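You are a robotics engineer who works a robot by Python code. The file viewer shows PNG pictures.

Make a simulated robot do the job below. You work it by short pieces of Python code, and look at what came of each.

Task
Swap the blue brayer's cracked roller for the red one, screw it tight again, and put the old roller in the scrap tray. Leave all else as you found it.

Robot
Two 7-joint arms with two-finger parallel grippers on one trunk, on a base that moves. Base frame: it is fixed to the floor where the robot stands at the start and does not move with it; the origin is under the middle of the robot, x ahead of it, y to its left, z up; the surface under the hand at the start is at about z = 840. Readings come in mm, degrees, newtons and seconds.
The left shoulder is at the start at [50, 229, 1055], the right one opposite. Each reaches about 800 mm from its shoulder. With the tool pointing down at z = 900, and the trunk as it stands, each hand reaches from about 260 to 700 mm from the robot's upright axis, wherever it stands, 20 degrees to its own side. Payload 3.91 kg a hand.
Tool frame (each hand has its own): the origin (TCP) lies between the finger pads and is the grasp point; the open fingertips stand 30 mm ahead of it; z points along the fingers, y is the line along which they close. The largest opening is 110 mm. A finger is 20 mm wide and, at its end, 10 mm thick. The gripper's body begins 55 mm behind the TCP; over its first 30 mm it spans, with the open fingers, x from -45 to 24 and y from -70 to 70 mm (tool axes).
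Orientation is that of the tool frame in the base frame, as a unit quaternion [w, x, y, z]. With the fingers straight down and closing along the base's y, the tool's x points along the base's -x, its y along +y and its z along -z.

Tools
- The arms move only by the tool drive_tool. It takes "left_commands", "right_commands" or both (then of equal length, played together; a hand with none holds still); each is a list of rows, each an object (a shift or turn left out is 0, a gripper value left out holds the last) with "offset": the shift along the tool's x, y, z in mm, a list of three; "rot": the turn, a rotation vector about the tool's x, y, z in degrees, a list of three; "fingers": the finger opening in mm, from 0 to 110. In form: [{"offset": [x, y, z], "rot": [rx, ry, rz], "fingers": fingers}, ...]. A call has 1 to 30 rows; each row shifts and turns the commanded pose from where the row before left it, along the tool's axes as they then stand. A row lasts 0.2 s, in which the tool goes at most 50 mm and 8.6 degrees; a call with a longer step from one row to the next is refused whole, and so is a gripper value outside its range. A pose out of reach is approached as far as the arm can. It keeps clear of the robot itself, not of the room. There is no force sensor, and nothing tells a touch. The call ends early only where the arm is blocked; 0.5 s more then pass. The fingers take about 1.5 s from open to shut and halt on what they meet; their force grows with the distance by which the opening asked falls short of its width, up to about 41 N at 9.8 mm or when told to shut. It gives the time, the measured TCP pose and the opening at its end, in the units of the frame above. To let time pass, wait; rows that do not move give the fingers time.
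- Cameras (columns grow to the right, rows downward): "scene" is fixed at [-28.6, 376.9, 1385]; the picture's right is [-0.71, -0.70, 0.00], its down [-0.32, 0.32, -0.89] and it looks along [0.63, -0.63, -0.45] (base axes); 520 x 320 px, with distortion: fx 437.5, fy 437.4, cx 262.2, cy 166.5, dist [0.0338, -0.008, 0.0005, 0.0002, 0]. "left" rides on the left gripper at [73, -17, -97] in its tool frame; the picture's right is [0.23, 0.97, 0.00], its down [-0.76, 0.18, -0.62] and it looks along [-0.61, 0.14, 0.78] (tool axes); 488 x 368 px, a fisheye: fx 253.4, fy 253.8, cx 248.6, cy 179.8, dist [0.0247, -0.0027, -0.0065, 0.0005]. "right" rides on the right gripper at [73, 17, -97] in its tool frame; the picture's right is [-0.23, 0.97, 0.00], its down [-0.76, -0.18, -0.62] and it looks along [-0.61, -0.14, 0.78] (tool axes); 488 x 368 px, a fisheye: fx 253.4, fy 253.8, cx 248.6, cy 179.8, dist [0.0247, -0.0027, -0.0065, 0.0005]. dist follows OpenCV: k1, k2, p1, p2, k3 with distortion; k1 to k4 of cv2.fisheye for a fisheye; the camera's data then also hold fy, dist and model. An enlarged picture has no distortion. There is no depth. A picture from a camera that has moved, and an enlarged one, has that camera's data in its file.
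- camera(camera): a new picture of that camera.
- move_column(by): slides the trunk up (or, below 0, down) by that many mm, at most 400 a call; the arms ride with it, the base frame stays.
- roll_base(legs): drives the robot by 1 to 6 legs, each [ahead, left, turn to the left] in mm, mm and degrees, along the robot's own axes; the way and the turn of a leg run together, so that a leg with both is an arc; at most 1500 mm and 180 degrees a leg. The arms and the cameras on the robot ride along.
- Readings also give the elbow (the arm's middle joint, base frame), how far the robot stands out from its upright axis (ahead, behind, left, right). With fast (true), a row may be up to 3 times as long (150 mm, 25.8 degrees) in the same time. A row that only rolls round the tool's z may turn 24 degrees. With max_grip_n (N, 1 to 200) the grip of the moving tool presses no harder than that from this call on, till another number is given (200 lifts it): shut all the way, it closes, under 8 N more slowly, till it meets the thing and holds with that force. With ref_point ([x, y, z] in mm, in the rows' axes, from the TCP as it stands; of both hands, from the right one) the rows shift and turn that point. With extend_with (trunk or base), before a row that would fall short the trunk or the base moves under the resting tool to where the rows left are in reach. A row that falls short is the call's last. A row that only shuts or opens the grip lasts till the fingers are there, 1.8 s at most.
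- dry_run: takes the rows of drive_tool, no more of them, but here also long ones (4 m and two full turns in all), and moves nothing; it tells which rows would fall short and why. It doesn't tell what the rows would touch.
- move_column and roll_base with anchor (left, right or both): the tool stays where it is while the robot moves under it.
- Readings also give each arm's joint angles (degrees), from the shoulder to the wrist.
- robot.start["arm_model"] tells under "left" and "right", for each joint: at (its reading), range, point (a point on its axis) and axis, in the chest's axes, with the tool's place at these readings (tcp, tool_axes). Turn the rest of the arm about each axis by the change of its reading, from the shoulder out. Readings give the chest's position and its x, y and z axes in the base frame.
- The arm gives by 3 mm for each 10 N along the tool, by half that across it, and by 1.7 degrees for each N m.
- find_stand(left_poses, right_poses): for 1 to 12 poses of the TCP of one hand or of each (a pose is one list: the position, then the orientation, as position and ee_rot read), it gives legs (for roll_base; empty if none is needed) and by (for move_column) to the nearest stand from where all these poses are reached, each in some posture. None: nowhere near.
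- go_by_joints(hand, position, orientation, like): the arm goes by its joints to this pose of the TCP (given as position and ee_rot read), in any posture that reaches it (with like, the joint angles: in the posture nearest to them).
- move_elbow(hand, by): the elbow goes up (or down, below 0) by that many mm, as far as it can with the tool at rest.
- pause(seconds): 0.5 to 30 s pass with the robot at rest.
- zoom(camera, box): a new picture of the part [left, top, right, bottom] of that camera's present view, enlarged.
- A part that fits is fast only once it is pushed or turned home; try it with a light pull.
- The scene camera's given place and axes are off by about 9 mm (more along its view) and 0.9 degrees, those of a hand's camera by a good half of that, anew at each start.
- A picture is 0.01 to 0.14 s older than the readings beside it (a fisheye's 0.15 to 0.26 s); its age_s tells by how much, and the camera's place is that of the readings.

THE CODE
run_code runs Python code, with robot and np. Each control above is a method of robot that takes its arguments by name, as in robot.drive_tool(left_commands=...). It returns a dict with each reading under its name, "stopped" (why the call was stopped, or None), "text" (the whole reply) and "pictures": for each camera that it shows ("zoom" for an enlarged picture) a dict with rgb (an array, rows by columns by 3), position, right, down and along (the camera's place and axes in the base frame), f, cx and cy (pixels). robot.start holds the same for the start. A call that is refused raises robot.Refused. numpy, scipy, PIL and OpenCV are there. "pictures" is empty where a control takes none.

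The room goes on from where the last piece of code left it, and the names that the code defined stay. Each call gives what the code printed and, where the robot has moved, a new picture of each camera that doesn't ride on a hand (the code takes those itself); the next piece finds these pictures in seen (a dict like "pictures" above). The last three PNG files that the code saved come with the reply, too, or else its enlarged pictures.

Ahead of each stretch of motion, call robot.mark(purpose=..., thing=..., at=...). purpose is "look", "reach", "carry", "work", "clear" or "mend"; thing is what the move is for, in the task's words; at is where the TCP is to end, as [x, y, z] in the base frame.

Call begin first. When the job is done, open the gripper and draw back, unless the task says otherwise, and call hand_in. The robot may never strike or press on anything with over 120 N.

Request:
begin()

```text
The code runs in /workdir/runs/start0.
clock: 0.0
left_position: [464.2, 48.8, 1146.1]
left_ee_rot: [0.0, 0.0, 1.0, 0.0]
left_gripper_width: 110.1
left_joint angles: [117.9, 12.5, -79.1, 66.5, -69.7, 115.2, -118.7]
left_elbow: [320.2, 276.4, 1200.5]
right_position: [387.7, -257.2, 1142.3]
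right_ee_rot: [0.0, 0.0, 1.0, 0.0]
right_gripper_width: 110.1
right_joint angles: [-17.4, 140.2, 41.6, 95.8, -41.2, 96.1, -144.9]
right_elbow: [138.1, -416.0, 1286.4]
trunk travel left (down, up): [-275.0, 228.0]
robot x, y, heading: [-0.4, -0.2, -0.2]
stands out: [511.0, 295.0, 345.0, 492.0]
chest position: [-0.4, -0.0, 1054.7]
chest axes: [[1.0, 0.0, 0.0], [0.0, 1.0, 0.0], [0.0, 0.0, 1.0]]
at 0 s; pictures: scene
```

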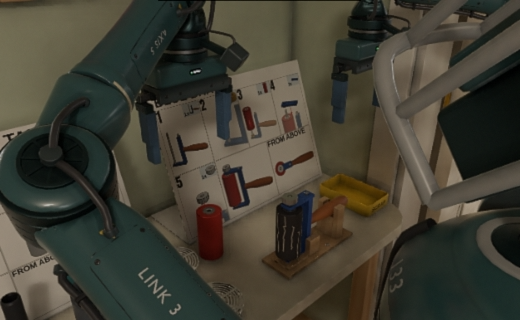

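```python
from PIL import Image
import cv2, json
def save(p,name,scale=1):
    im=Image.fromarray(p['rgb'])
    if scale!=1: im=im.resize((int(im.width*scale),int(im.height*scale)),Image.LANCZOS)
    im.save(name)
print(robot.start.keys())
print(robot.start['arm_model'])
r=robot.zoom(camera='scene',box=[150,50,330,230]); p=r['pictures']['zoom']; print(p['rgb'].shape); save(p,'z1.png')
l=robot.camera(camera='left'); save(l['pictures']['left'],'l.png',2)
rr=robot.camera(camera='right'); save(rr['pictures']['right'],'r.png',2)
print({k:v for k,v in l['pictures']['left'].items() if k!='rgb'})
print({k:v for k,v in rr['pictures']['right'].items() if k!='rgb'})
```

```text
dict_keys(['stopped', 'text', 'clock', 'left_position', 'left_ee_rot', 'left_gripper_width', 'left_joint angles', 'left_elbow', 'right_position', 'right_ee_rot', 'right_gripper_width', 'right_joint angles', 'right_elbow', 'trunk travel left (down, up)', 'robot x, y, heading', 'stands out', 'chest position', 'chest axes', 'pictures', 'arm_model'])
{'left': {'at': [117.9, 12.46, -79.15, 66.52, -69.75, 115.16, -118.66], 'range': [[-66.0, 170.0], [-23.0, 147.0], [-147.0, 147.0], [2.0, 144.0], [-164.0, 164.0], [-115.0, 115.0], [-172.0, 172.0]], 'point': [[50.0, 164.6, 0.0], [50.0, 229.0, 0.0], [130.3, 249.1, 42.5], [319.5, 276.7, 146.9], [376.3, 212.1, 194.1], [465.0, 50.2, 280.9], [465.0, 50.2, 225.9]], 'axis': [[0.0, -1.0, 0.0], [-0.4679, 0.0, 0.8838], [-0.863, -0.2157, -0.4569], [0.4954, -0.1839, -0.849], [-0.4347, 0.7937, -0.4256], [0.8771, 0.4804, 0.0], [-0.0002, 0.0004, 1.0]], 'slides': [False, False, False, False, False, False, False], 'tcp': [465.0, 50.1, 90.9], 'tool_axes': [[-1.0, -0.0008, -0.0002], [-0.0008, 1.0, -0.0004], [0.0002, -0.0004, -1.0]]}, 'right': {'at': [-17.42, 140.19, 41.57, 95.85, -41.25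, 96.07, -144.87], 'range': [[-66.0, 170.0], [-23.0, 147.0], [-147.0, 147.0], [2.0, 144.0], [-164.0, 164.0], [-115.0, 115.0], [-172.0, 172.0]], 'point': [[50.0, -164.6, 0.0], [50.0, -229.0, 0.0], [71.4, -288.5, 68.2], [138.1, -417.3, 230.9], [222.5, -374.0, 256.0], [388.4, -257.3, 277.5], [388.4, -257.3, 222.5]], 'axis': [[0.0, -1.0, 0.0], [-0.9541, 0.0, 0.2993], [0.23, -0.6402, 0.733], [-0.4897, 0.5747, 0.6556], [0.8132, 0.5723, 0.1058], [-0.5755, 0.8178, 0.0], [0.0, 0.0, -1.0]], 'slides': [False, False, False, False, False, False, False], 'tcp': [388.4, -257.3, 87.5], 'tool_axes': [[-1.0, 0.0, 0.0], [0.0, 1.0, 0.0], [0.0, 0.0, -1.0]]}}
(321, 520, 3)
{'position': array([ 392.9,   33.8, 1243.6]), 'right': array([-2.263e-01,  9.741e-01,  5.000e-04]), 'down': array([0.7616, 0.1767, 0.6235]), 'along': array([ 0.6073,  0.1414, -0.7818]), 'f': 253.4, 'cx': 248.6, 'cy': 179.8, 'fy': 253.8, 'dist': array([ 0.0247, -0.0027, -0.0065,  0.0005]), 'model': 'fisheye', 'age_s': 0.168}
{'position': array([ 315.4, -240.3, 1238.7]), 'right': array([0.2273, 0.9739, 0.0012]), 'down': array([ 0.7603, -0.1781,  0.6246]), 'along': array([ 0.6085, -0.1411, -0.7809]), 'f': 253.4, 'cx': 248.6, 'cy': 179.8, 'fy': 253.8, 'dist': array([ 0.0247, -0.0027, -0.0065,  0.0005]), 'model': 'fisheye', 'age_s': 0.199}
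at 0 s; pictures: z1.png, l.png, r.png
```

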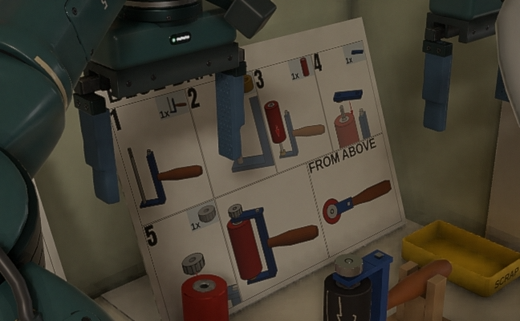

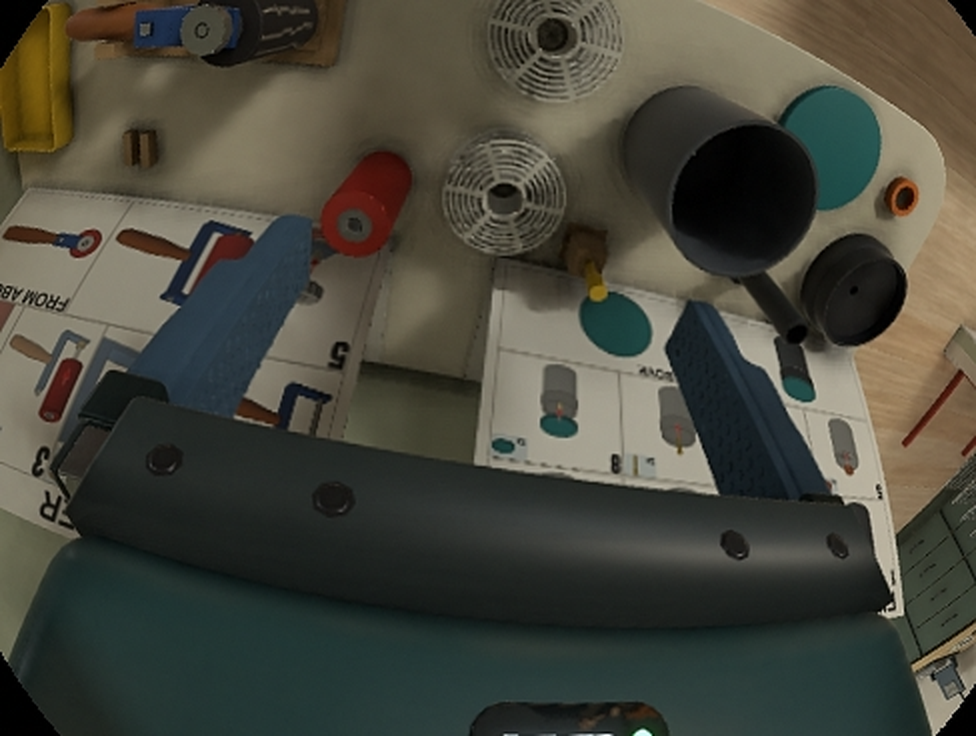

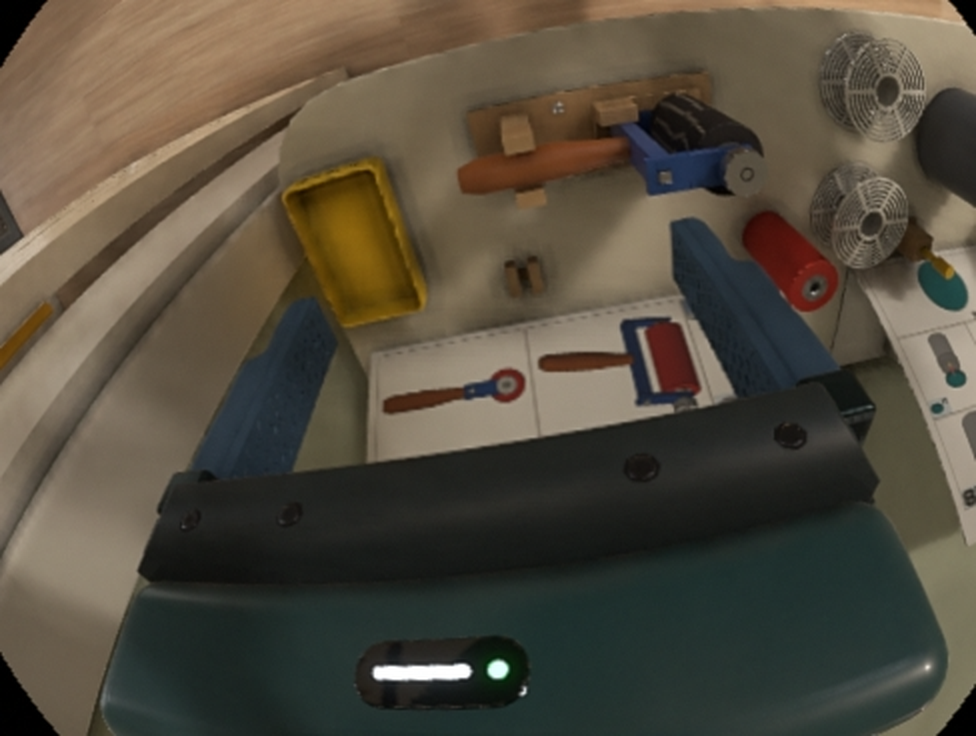

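```python
def Z(cam,box,name,scale=2):
    r=robot.zoom(camera=cam,box=box); p=r['pictures']['zoom']; save(p,name,scale); return p
a=Z('scene',[225,65,315,150],'z1.png')
b=Z('scene',[160,125,275,225],'z2.png')
c=Z('scene',[255,180,365,280],'z3.png')
print({k:v for k,v in c.items() if k!='rgb'})
```

```text
{'position': array([ -28.6,  376.9, 1385. ]), 'right': array([-0.711 , -0.7032,  0.    ]), 'down': array([-0.3169,  0.3204, -0.8927]), 'along': array([ 0.6277, -0.6347, -0.4506]), 'f': 1407.5, 'cx': 106.5, 'cy': -43.5, 'age_s': 0.073}
at 0 s; pictures: z1.png, z2.png, z3.png
```

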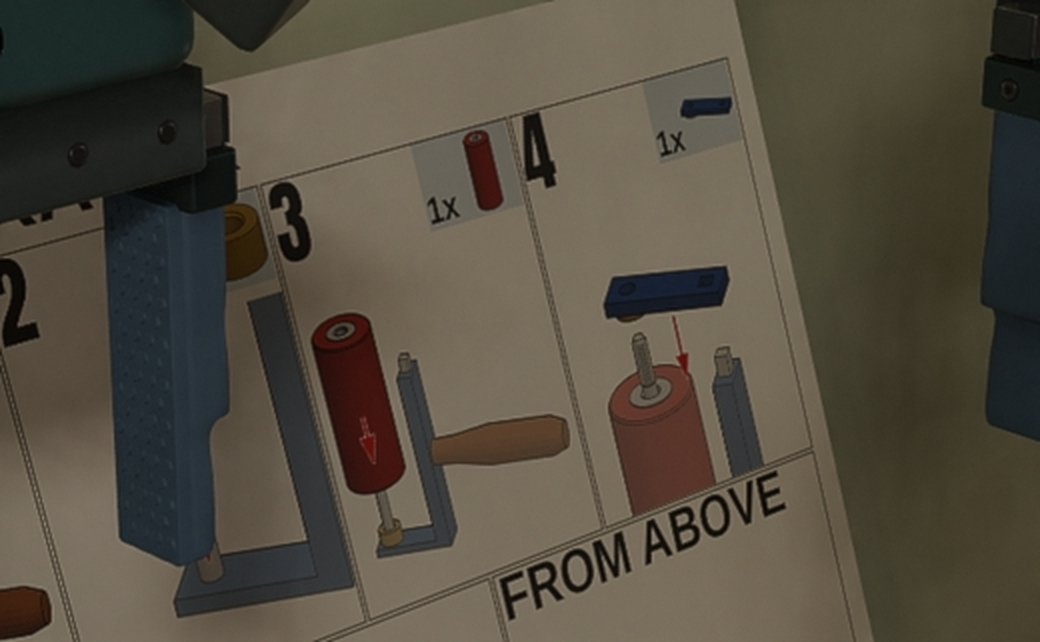

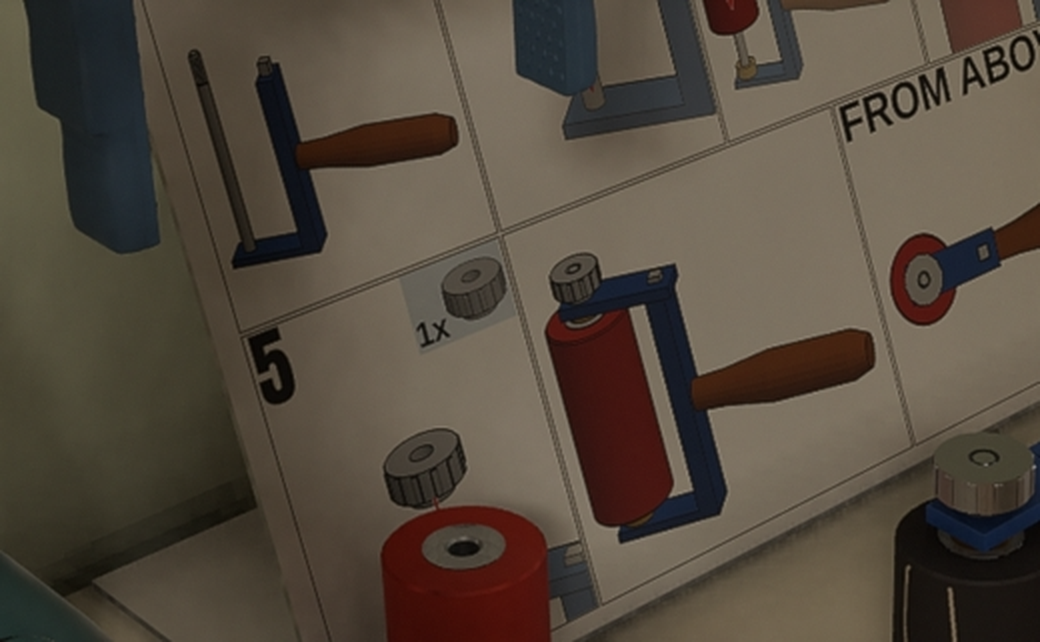

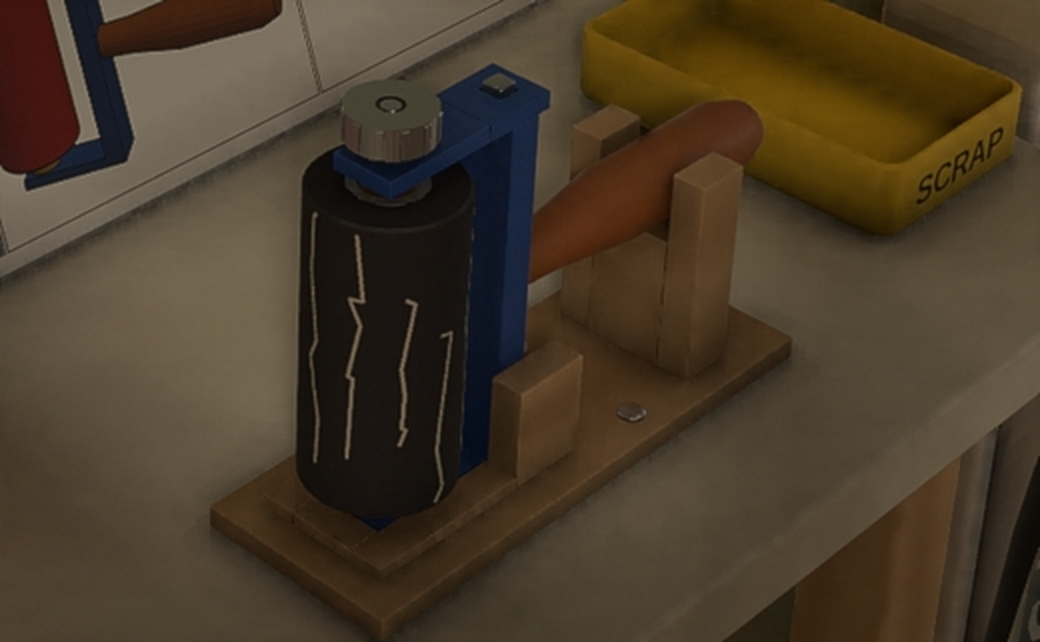

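```python
a=Z('right',[290,30,400,115],'z1.png')
b=Z('left',[20,0,190,90],'z2.png')
c=Z('right',[130,60,300,180],'z3.png')
print(a['rgb'].shape,{k:v for k,v in a.items() if k!='rgb'})
print(b['rgb'].shape,{k:v for k,v in b.items() if k!='rgb'})
print(c['rgb'].shape,{k:v for k,v in c.items() if k!='rgb'})
```

```text
(488, 488, 3) {'position': array([ 315.4, -240.3, 1238.7]), 'right': array([0.2273, 0.9739, 0.0012]), 'down': array([ 0.7603, -0.1781,  0.6246]), 'along': array([ 0.6085, -0.1411, -0.7809]), 'f': 803.4, 'cx': -135.1, 'cy': 657.2, 'age_s': 0.199}
(488, 488, 3) {'position': array([ 392.9,   33.8, 1243.6]), 'right': array([-2.263e-01,  9.741e-01,  5.000e-04]), 'down': array([0.7616, 0.1767, 0.6235]), 'along': array([ 0.6073,  0.1414, -0.7818]), 'f': 256.9, 'cx': 550.7, 'cy': 550.7, 'age_s': 0.168}
(488, 488, 3) {'position': array([ 315.4, -240.3, 1238.7]), 'right': array([0.2273, 0.9739, 0.0012]), 'down': array([ 0.7603, -0.1781,  0.6246]), 'along': array([ 0.6085, -0.1411, -0.7809]), 'f': 637.3, 'cx': 346.9, 'cy': 418.5, 'age_s': 0.199}
at 0 s; pictures: z1.png, z2.png, z3.png
```

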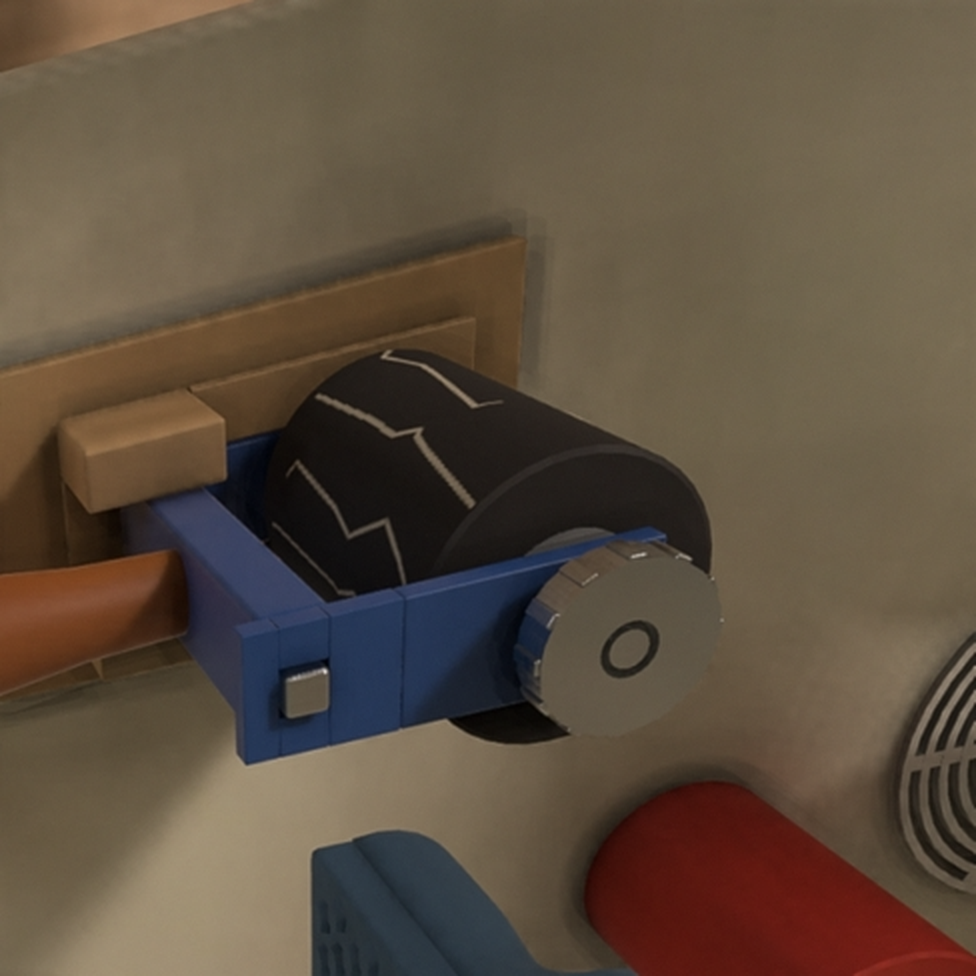

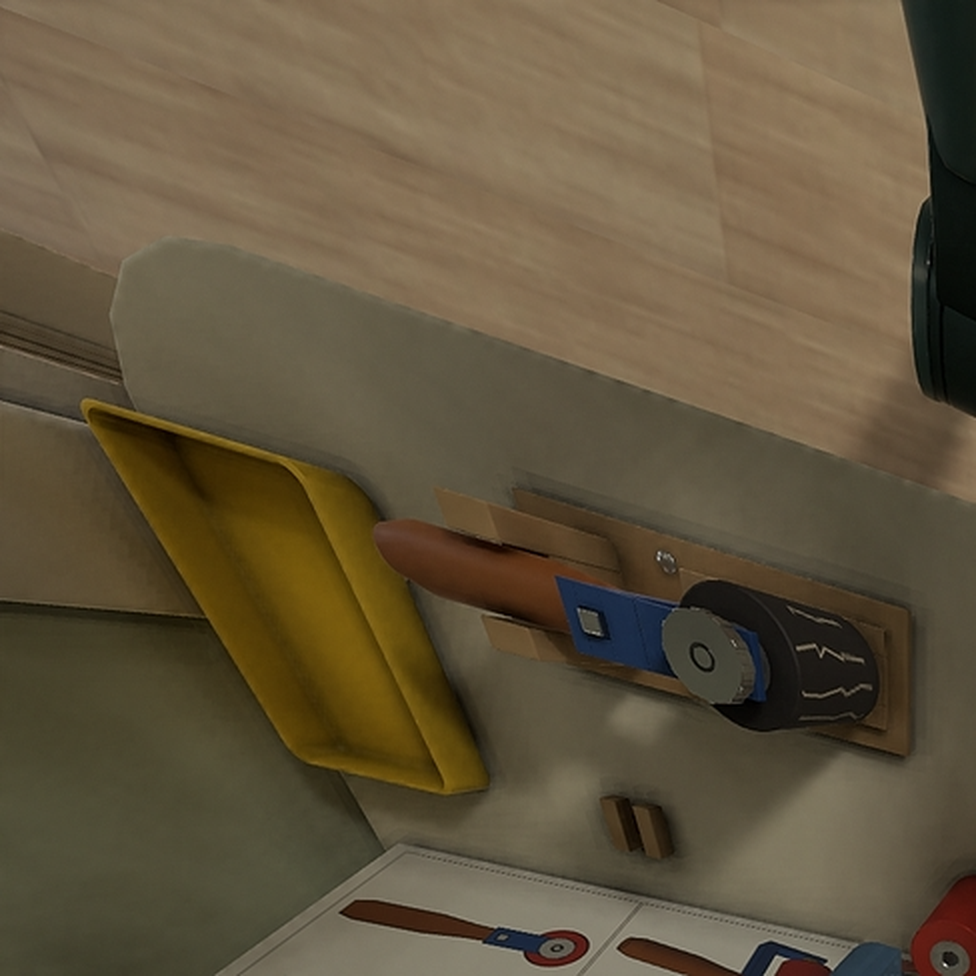

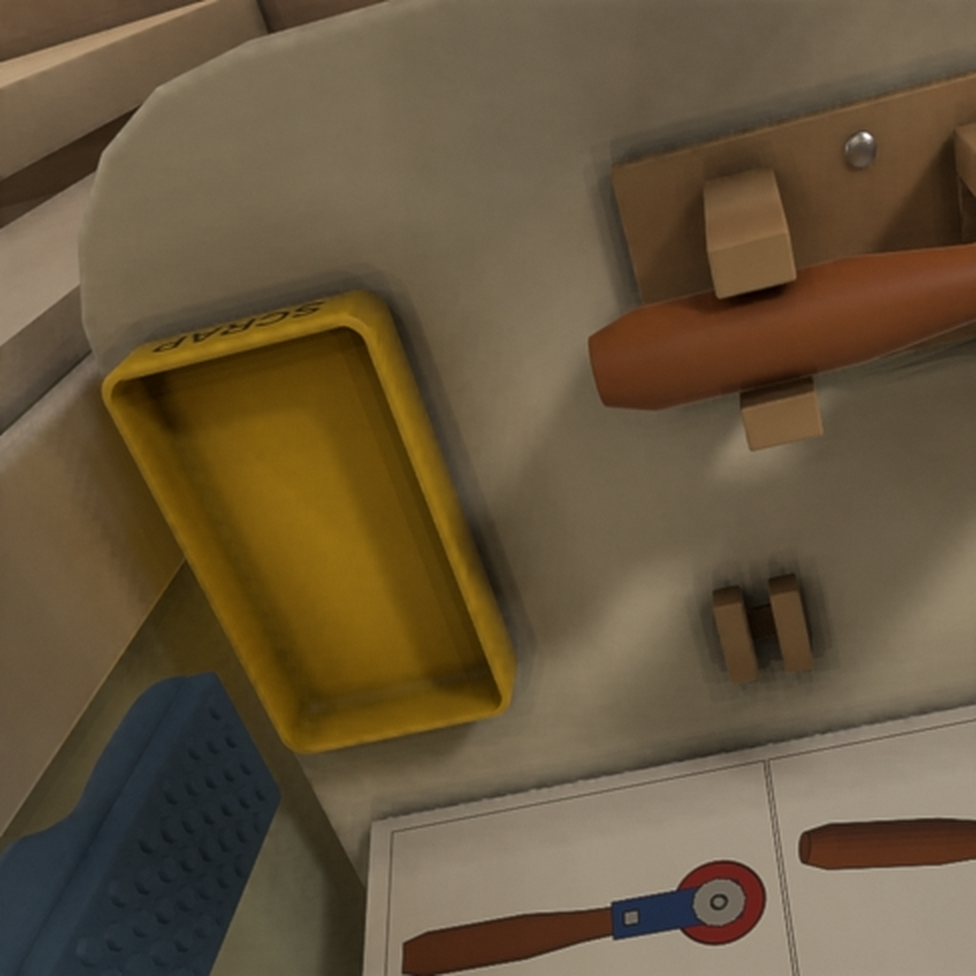

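```python
P={}
def Z(cam,box,name,scale=2):
    r=robot.zoom(camera=cam,box=box); p=r['pictures']['zoom']; save(p,name+'.png',scale); p['scale']=scale; P[name]=p; return p
def ray(p,u,v,scale=None):
    s=p.get('scale',1) if scale is None else scale
    u=(u+0.5)/s-0.5; v=(v+0.5)/s-0.5
    if p.get('model')=='fisheye':
        K=np.array([[p['f'],0,p['cx']],[0,p['fy'],p['cy']],[0,0,1]])
        x,y=cv2.fisheye.undistortPoints(np.array([[[u,v]]],float),K,np.array(p['dist']))[0,0]
    elif 'dist' in p:
        K=np.array([[p['f'],0,p['cx']],[0,p['fy'],p['cy']],[0,0,1]])
        x,y=cv2.undistortPoints(np.array([[[u,v]]],float),K,np.array(p['dist']))[0,0]
    else:
        x=(u-p['cx'])/p['f']; y=(v-p['cy'])/p['f']
    d=x*np.array(p['right'])+y*np.array(p['down'])+np.array(p['along'])
    return np.array(p['position'],float), d/np.linalg.norm(d)
def tri(*rays):
    A=np.zeros((3,3)); b=np.zeros(3)
    for o,d in rays:
        M=np.eye(3)-np.outer(d,d); A+=M; b+=M@o
    x=np.linalg.solve(A,b)
    return x,[round(float(np.linalg.norm((np.eye(3)-np.outer(d,d))@(x-o))),1) for o,d in rays]
def atz(r,z):
    o,d=r; return o+d*(z-o[2])/d[2]
def proj(p,X):
    s=p.get('scale',1)
    d=np.array(X,float)-np.array(p['position']); x=d@p['right']; y=d@p['down']; z=d@p['along']
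    if p.get('model')=='fisheye':
        K=np.array([[p['f'],0,p['cx']],[0,p['fy'],p['cy']],[0,0,1]])
        u,v=cv2.fisheye.distortPoints(np.array([[[x/z,y/z]]],float),K,np.array(p['dist']))[0,0]
    else:
        u=p['f']*x/z+p['cx']; v=p['f']*y/z+p['cy']
    return np.array([(u+0.5)*s-0.5,(v+0.5)*s-0.5])
np.set_printoptions(precision=1,suppress=True)
a['scale']=2;b['scale']=2;c['scale']=2
P['r0a']=a;P['l0a']=b;P['r0b']=c
Z('left',[55,0,135,45],'l0b')
Z('left',[150,65,220,135],'l0c')
Z('scene',[270,185,330,225],'s0a')
```

```text
at 0 s; pictures: l0b.png, l0c.png, s0a.png
```

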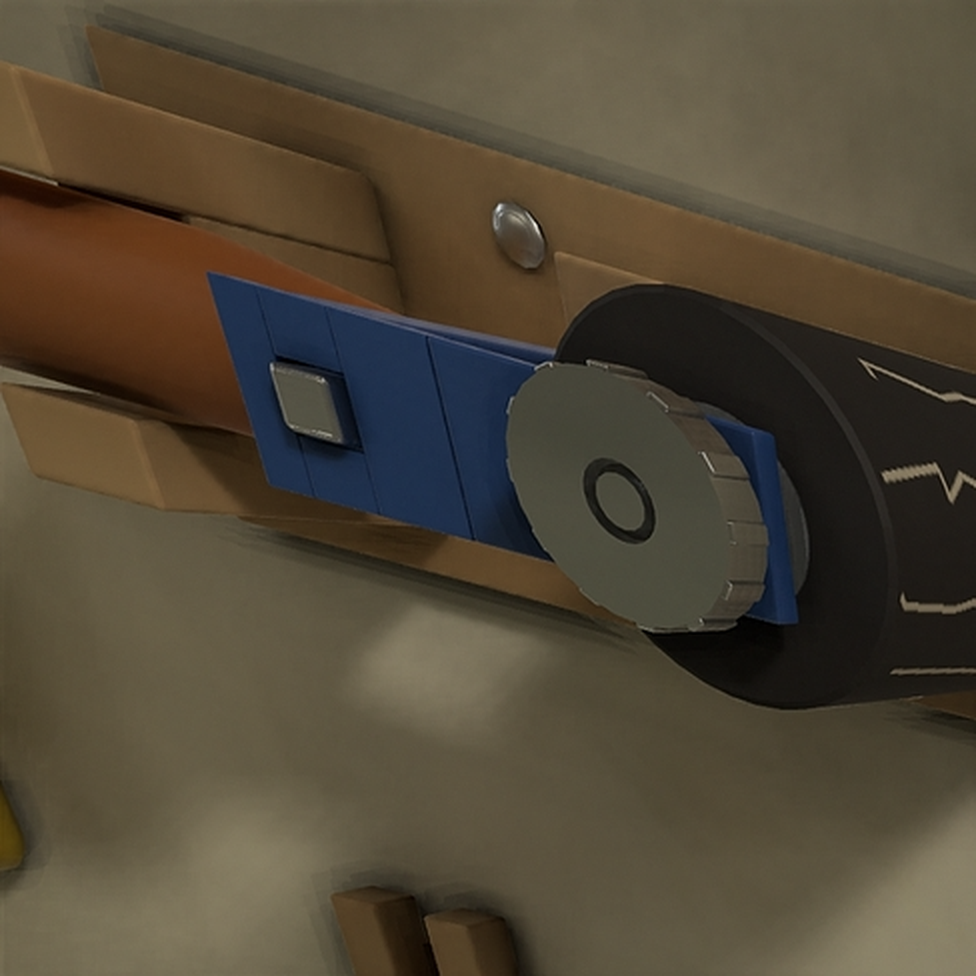

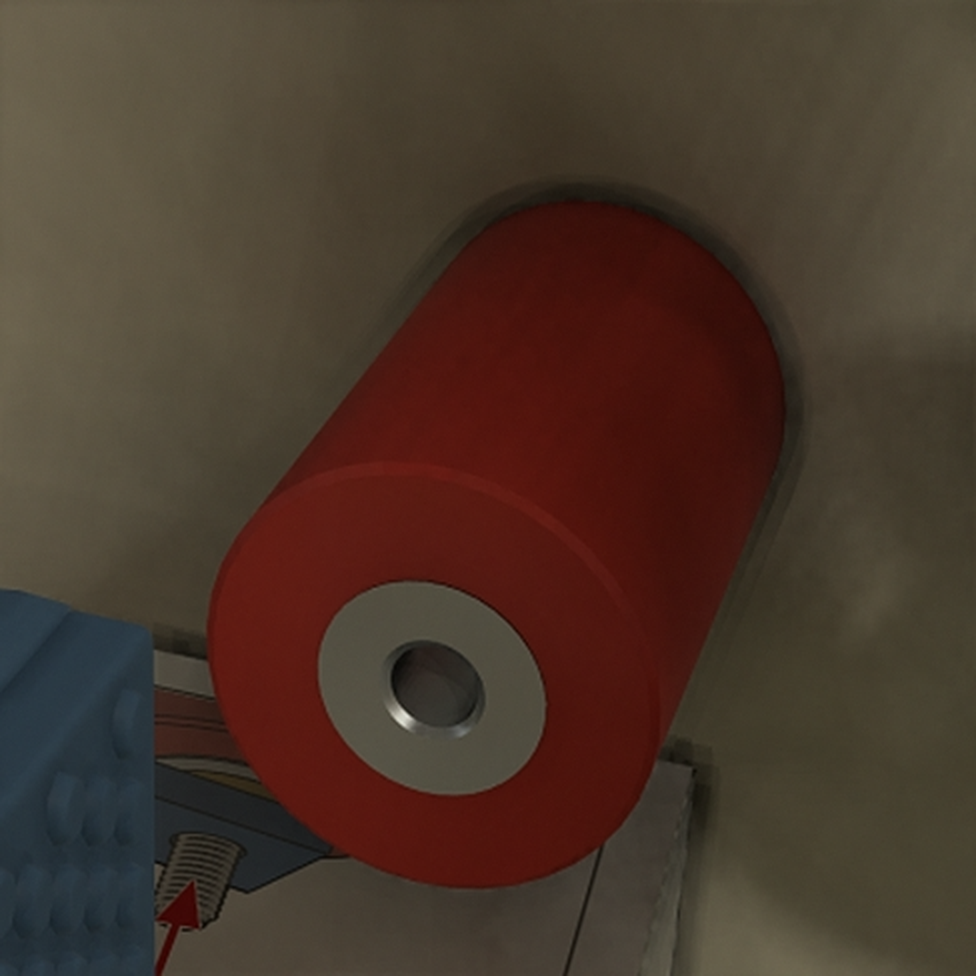

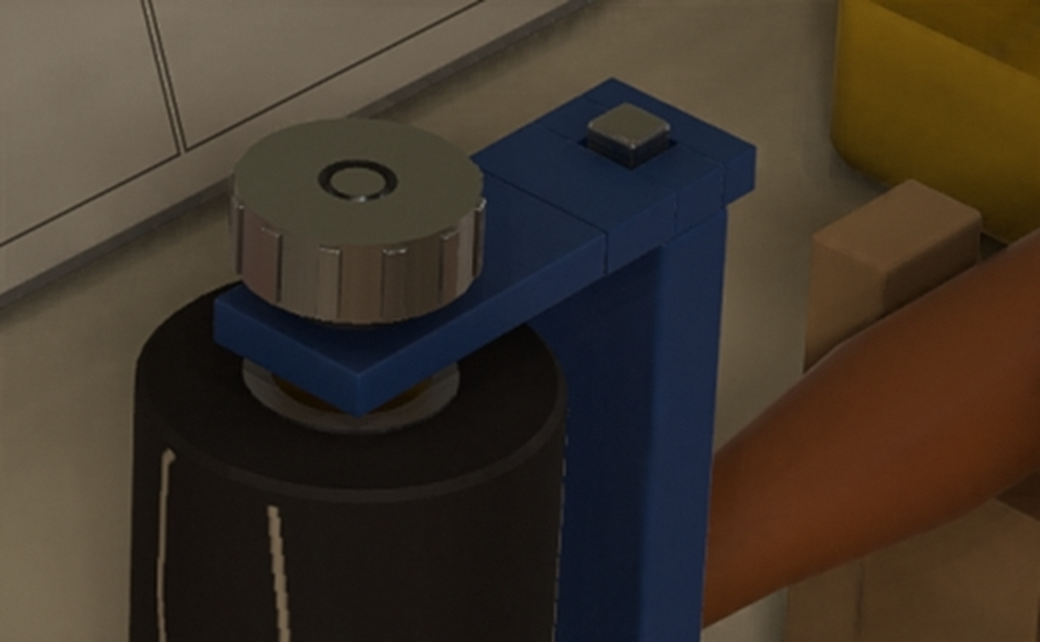

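```python
Z('right',[360,95,430,165],'r0c')
Z('right',[235,110,290,165],'r0d')
Z('scene',[180,195,245,270],'s0b')
```

```text
at 0 s; pictures: r0c.png, r0d.png, s0b.png
```

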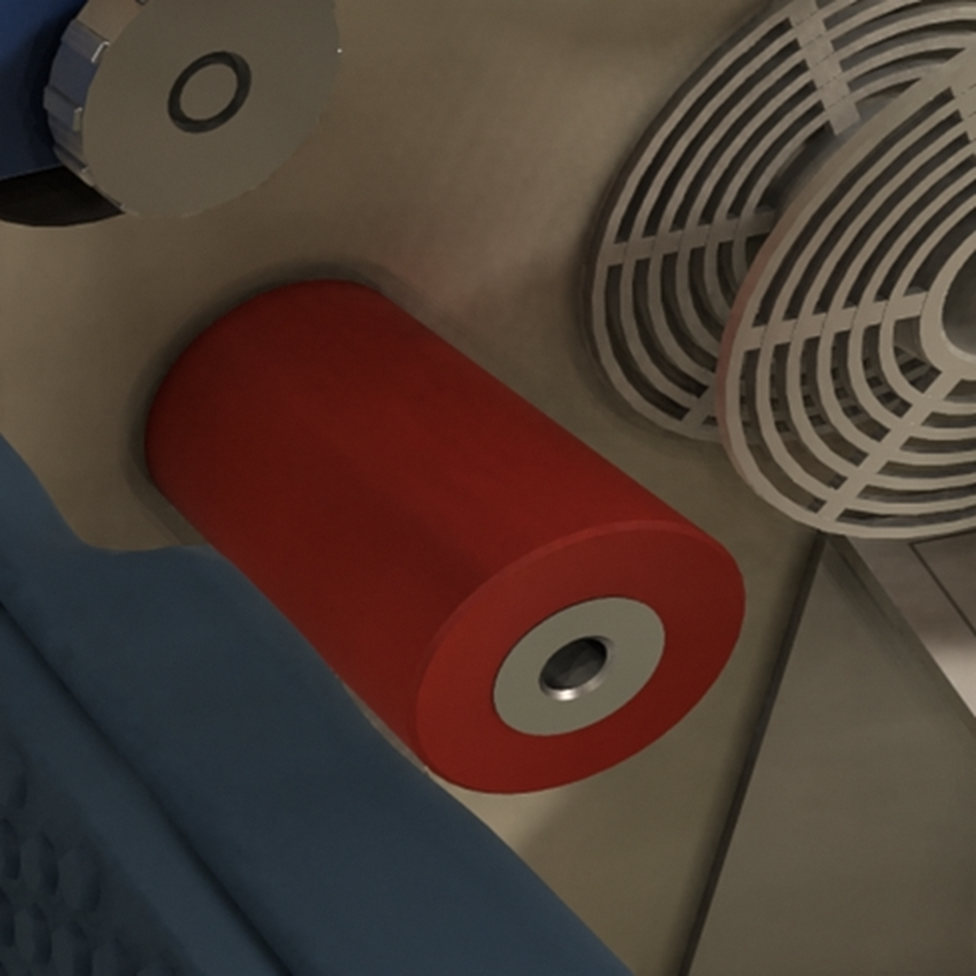

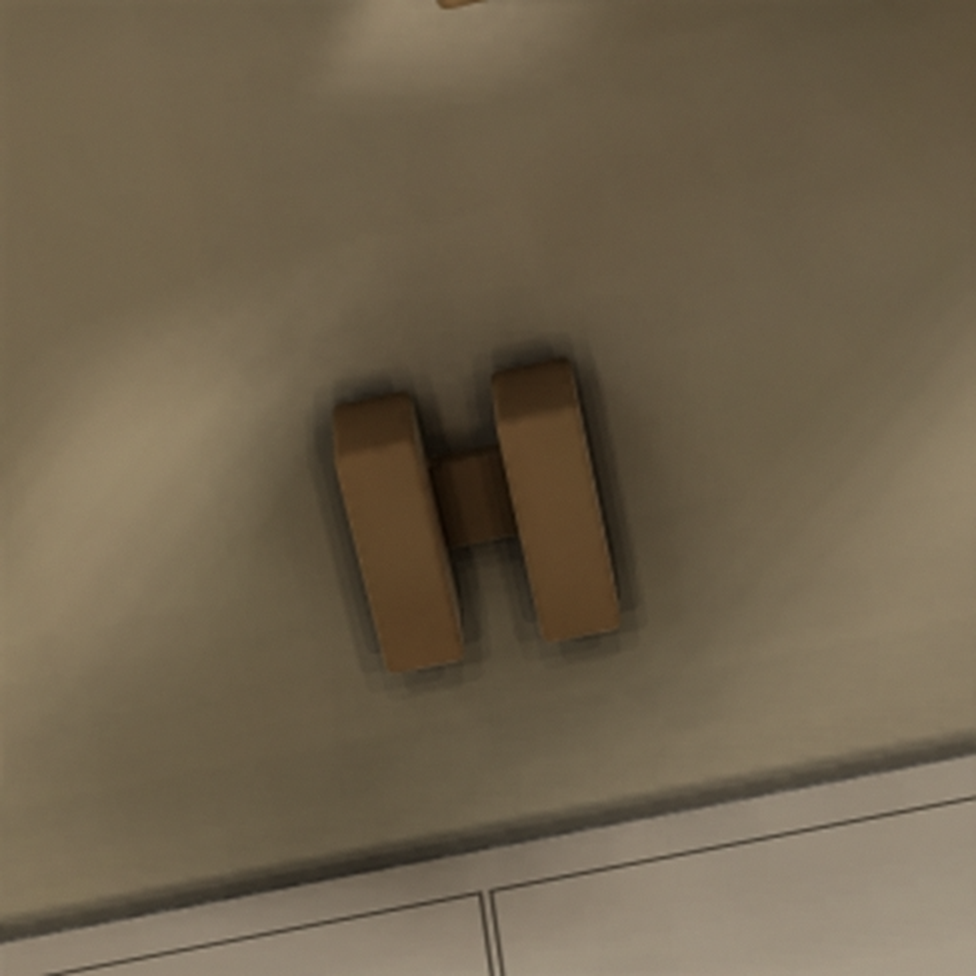

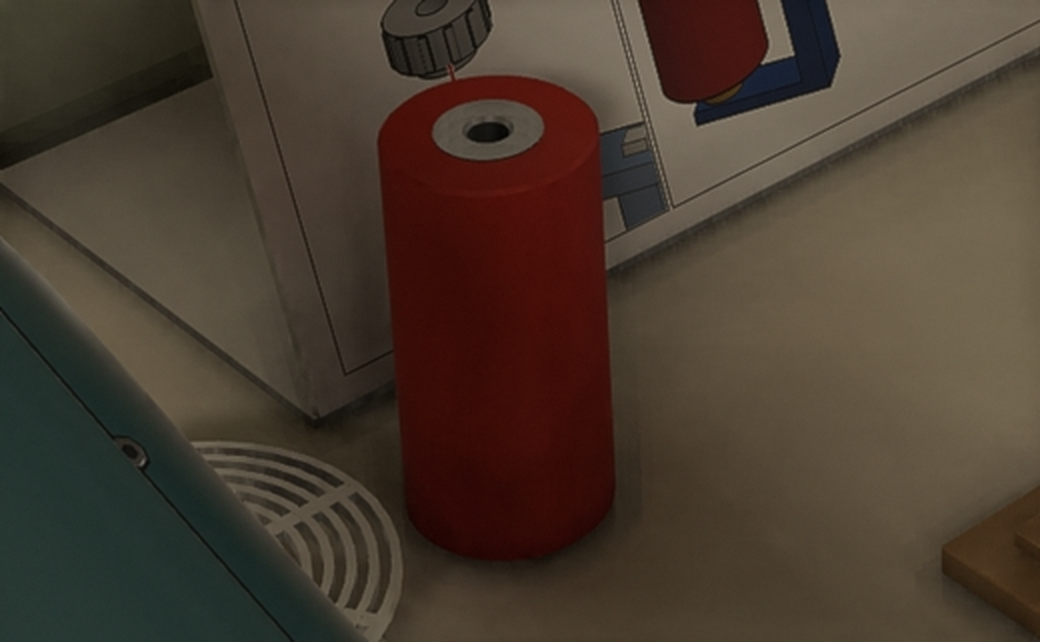

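```python
R=lambda n,u,v: ray(P[n],u,v)
nutr=[R('r0a',630,648),R('l0b',619,500),R('s0a',358,180)]
print('nut',tri(*nutr),tri(*nutr[:2]))
pegr=[R('r0a',307,692),R('l0b',306,400),R('s0a',628,123)]
print('peg',tri(*pegr),tri(*pegr[:2]))
redr=[R('r0c',578,666),R('l0c',433,688),R('s0b',488,130)]
print('red',tri(*redr),tri(*redr[:2]))
c1=[R('r0a',245,624),R('l0b',207,272),R('s0a',756,147)]
print('plate corner near, right',tri(*c1),tri(*c1[:2]))
c2=[R('r0a',247,765),R('l0b',268,485),R('s0a',612,78)]
print('plate corner far, right',tri(*c2),tri(*c2[:2]))
c3=[R('r0a',666,535),R('l0b',757,432),R('s0a',360,372)]
print('plate corner near, left',tri(*c3),tri(*c3[:2]))
sc=[R('r0b',860,150),R('l0b',518,234)]
print('screw',tri(*sc))
h=[R('r0d',390,670),R('l0a',612,846)]
print('rest',tri(*h))
h=[R('r0d',619,632),R('l0a',667,857)]
print('rest',tri(*h))
h=[R('r0b',104,383),R('l0a',82,403)]
print('tray',tri(*h))
h=[R('r0b',372,820),R('l0a',400,844)]
print('card',tri(*h))
```

```text
nut (array([ 413.7, -125.4,  986.2]), [3.6, 8.9, 10.5]) (array([ 418.9, -120.7,  979.2]), [1.3, 1.3])
peg (array([ 412.9, -170.8,  975.3]), [4.4, 8.5, 11.2]) (array([ 418.3, -166.8,  968.8]), [1.3, 1.3])
red (array([534.6, -38. , 942.3]), [3.0, 11.3, 9.2]) (array([546.3, -30.8, 926.3]), [0.6, 0.6])
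plate corner near, right (array([ 401.4, -180. ,  972.9]), [4.1, 8.4, 11.3]) (array([ 406.7, -176.1,  966.9]), [0.5, 0.5])
plate corner far, right (array([ 423.6, -180.4,  973.4]), [4.4, 8.6, 11.5]) (array([ 429.4, -176.5,  967.3]), [1.0, 1.0])
plate corner near, left (array([ 403.2, -114.2,  970.6]), [3.9, 9.3, 10.8]) (array([ 408.4, -109.3,  962.5]), [1.8, 1.8])
screw (array([ 394.5, -210.7,  841.2]), [2.0, 2.0])
rest (array([ 552.6, -281.2,  850.3]), [0.1, 0.1])
rest (array([ 556.5, -252.3,  842.5]), [1.6, 1.6])
tray (array([ 399.2, -434.1,  869.2]), [1.7, 1.7])
card (array([ 587.9, -434.1,  841.9]), [0.8, 0.8])
at 0 s; pictures: none, as the robot has not moved
```

```python
Z('right',[90,135,190,245],'rf1')
Z('right',[320,95,430,205],'rf2')
Z('scene',[320,30,400,135],'sf1')
print(robot.start['text'])
```

```text
clock: 0.0
left_position: [464.2, 48.8, 1146.1]
left_ee_rot: [0.0, 0.0, 1.0, 0.0]
left_gripper_width: 110.1
left_joint angles: [117.9, 12.5, -79.1, 66.5, -69.7, 115.2, -118.7]
left_elbow: [320.2, 276.4, 1200.5]
right_position: [387.7, -257.2, 1142.3]
right_ee_rot: [0.0, 0.0, 1.0, 0.0]
right_gripper_width: 110.1
right_joint angles: [-17.4, 140.2, 41.6, 95.8, -41.2, 96.1, -144.9]
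right_elbow: [138.1, -416.0, 1286.4]
trunk travel left (down, up): [-275.0, 228.0]
robot x, y, heading: [-0.4, -0.2, -0.2]
stands out: [511.0, 295.0, 345.0, 492.0]
chest position: [-0.4, -0.0, 1054.7]
chest axes: [[1.0, 0.0, 0.0], [0.0, 1.0, 0.0], [0.0, 0.0, 1.0]]
at 0 s; pictures: rf1.png, rf2.png, sf1.png
```

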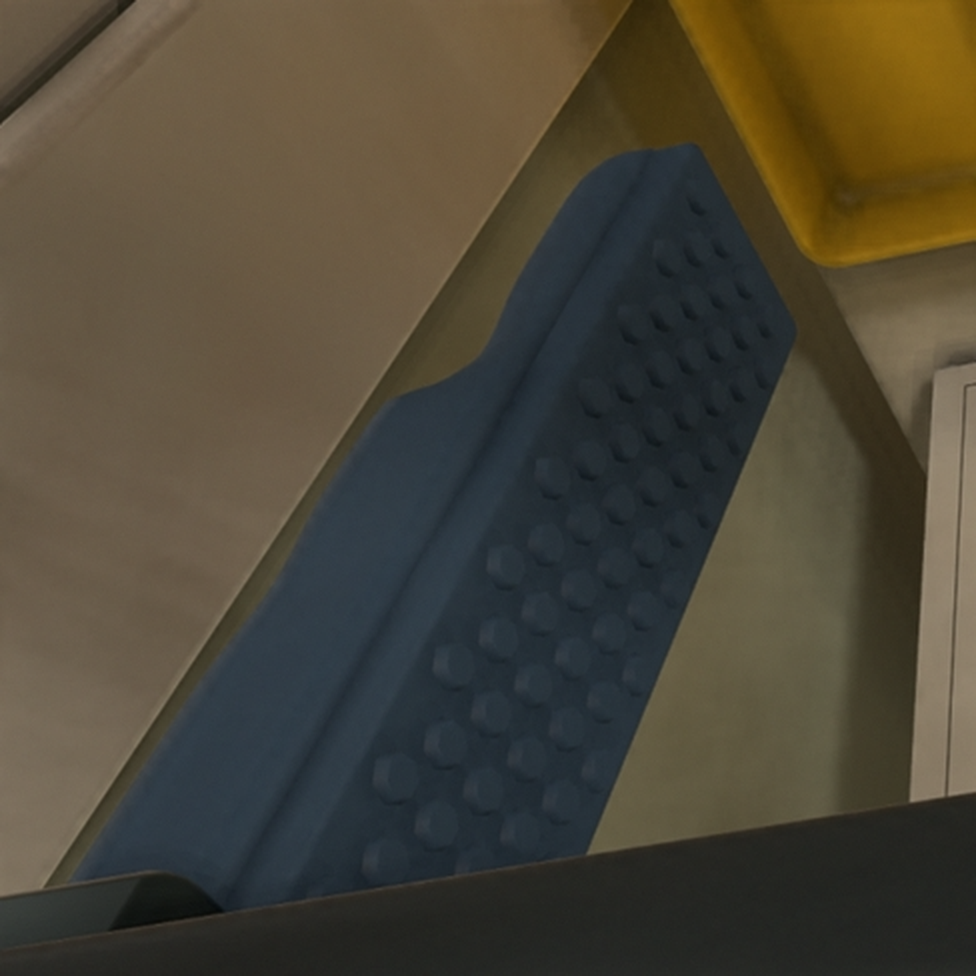

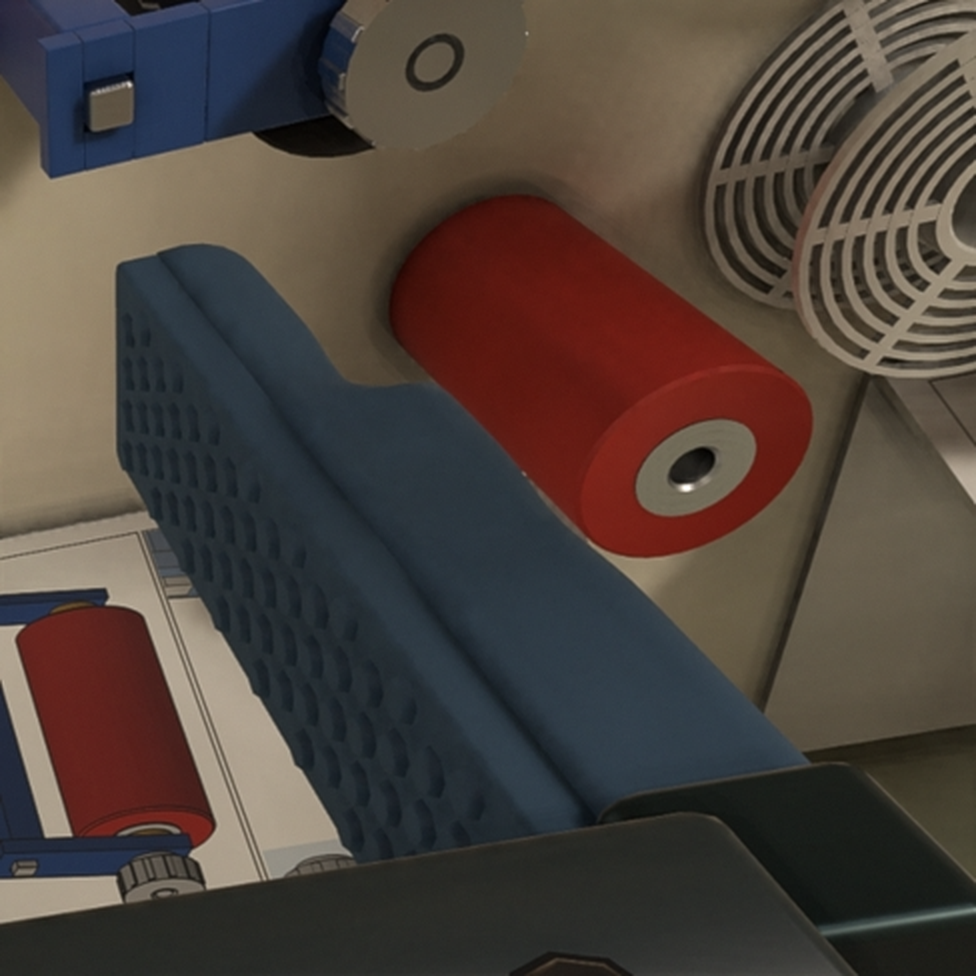

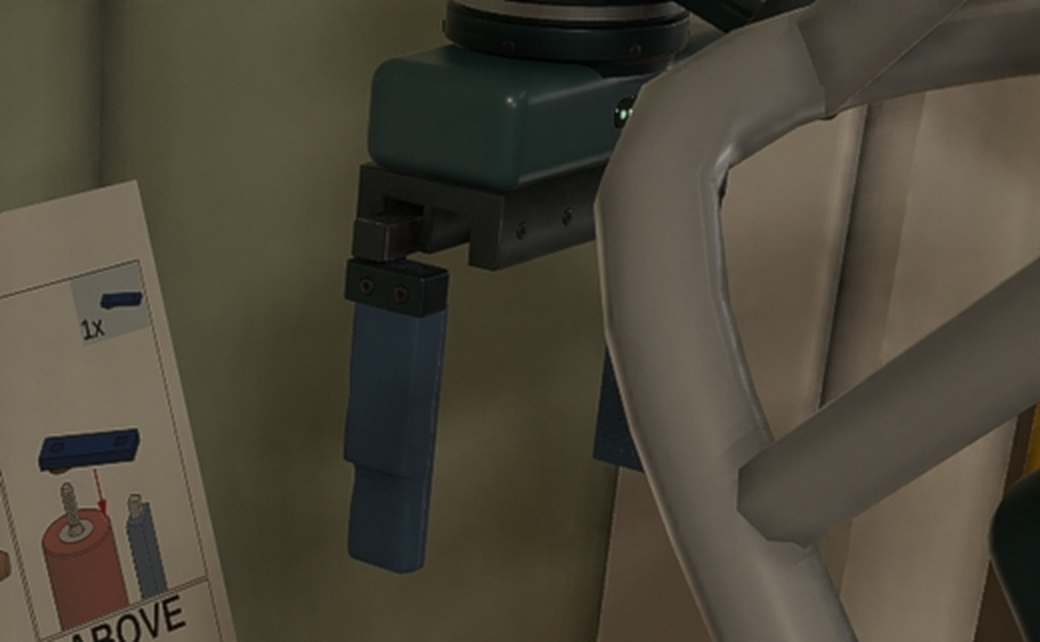

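```python
from scipy.spatial.transform import Rotation as Rot
from scipy.optimize import least_squares
def Rq(q): return Rot.from_quat([q[1],q[2],q[3],q[0]]).as_matrix()
st=robot.start
pr=np.array(st['right_position']); Rr=Rq(st['right_ee_rot'])
for n,sy in (('rf1',-1),('rf2',1)):
    for x in (10,-10):
        print(n,x,proj(P[n],pr+Rr@np.array([x,sy*55,30])))
for x in (10,-10):
    for y in (55,65): print('scene',x,y,proj(P['sf1'],pr+Rr@np.array([x,y,30])))
Z('left',[60,95,170,215],'lf1')
Z('left',[320,140,430,255],'lf2')
Z('scene',[125,85,185,175],'sf2')
pl=np.array(st['left_position']); Rl=Rq(st['left_ee_rot'])
for n,sy in (('lf1',-1),('lf2',1)):
    for x in (10,-10):
        print(n,x,proj(P[n],pl+Rl@np.array([x,sy*55,30])))
```

```text
rf1 10 [686.1 146.7]
rf1 -10 [797.9 350.6]
rf2 10 [160.4 258.2]
rf2 -10 [158.2 468.6]
scene 10 55 [348.6 579.6]
scene 10 65 [326.7 589.1]
scene -10 55 [291.2 561.4]
scene -10 65 [269.2 570.5]
lf1 10 [848.2 215. ]
lf1 -10 [852.2 419.9]
lf2 10 [130.9 116.2]
lf2 -10 [ 38.4 289.8]
at 0 s; pictures: lf1.png, lf2.png, sf2.png
```

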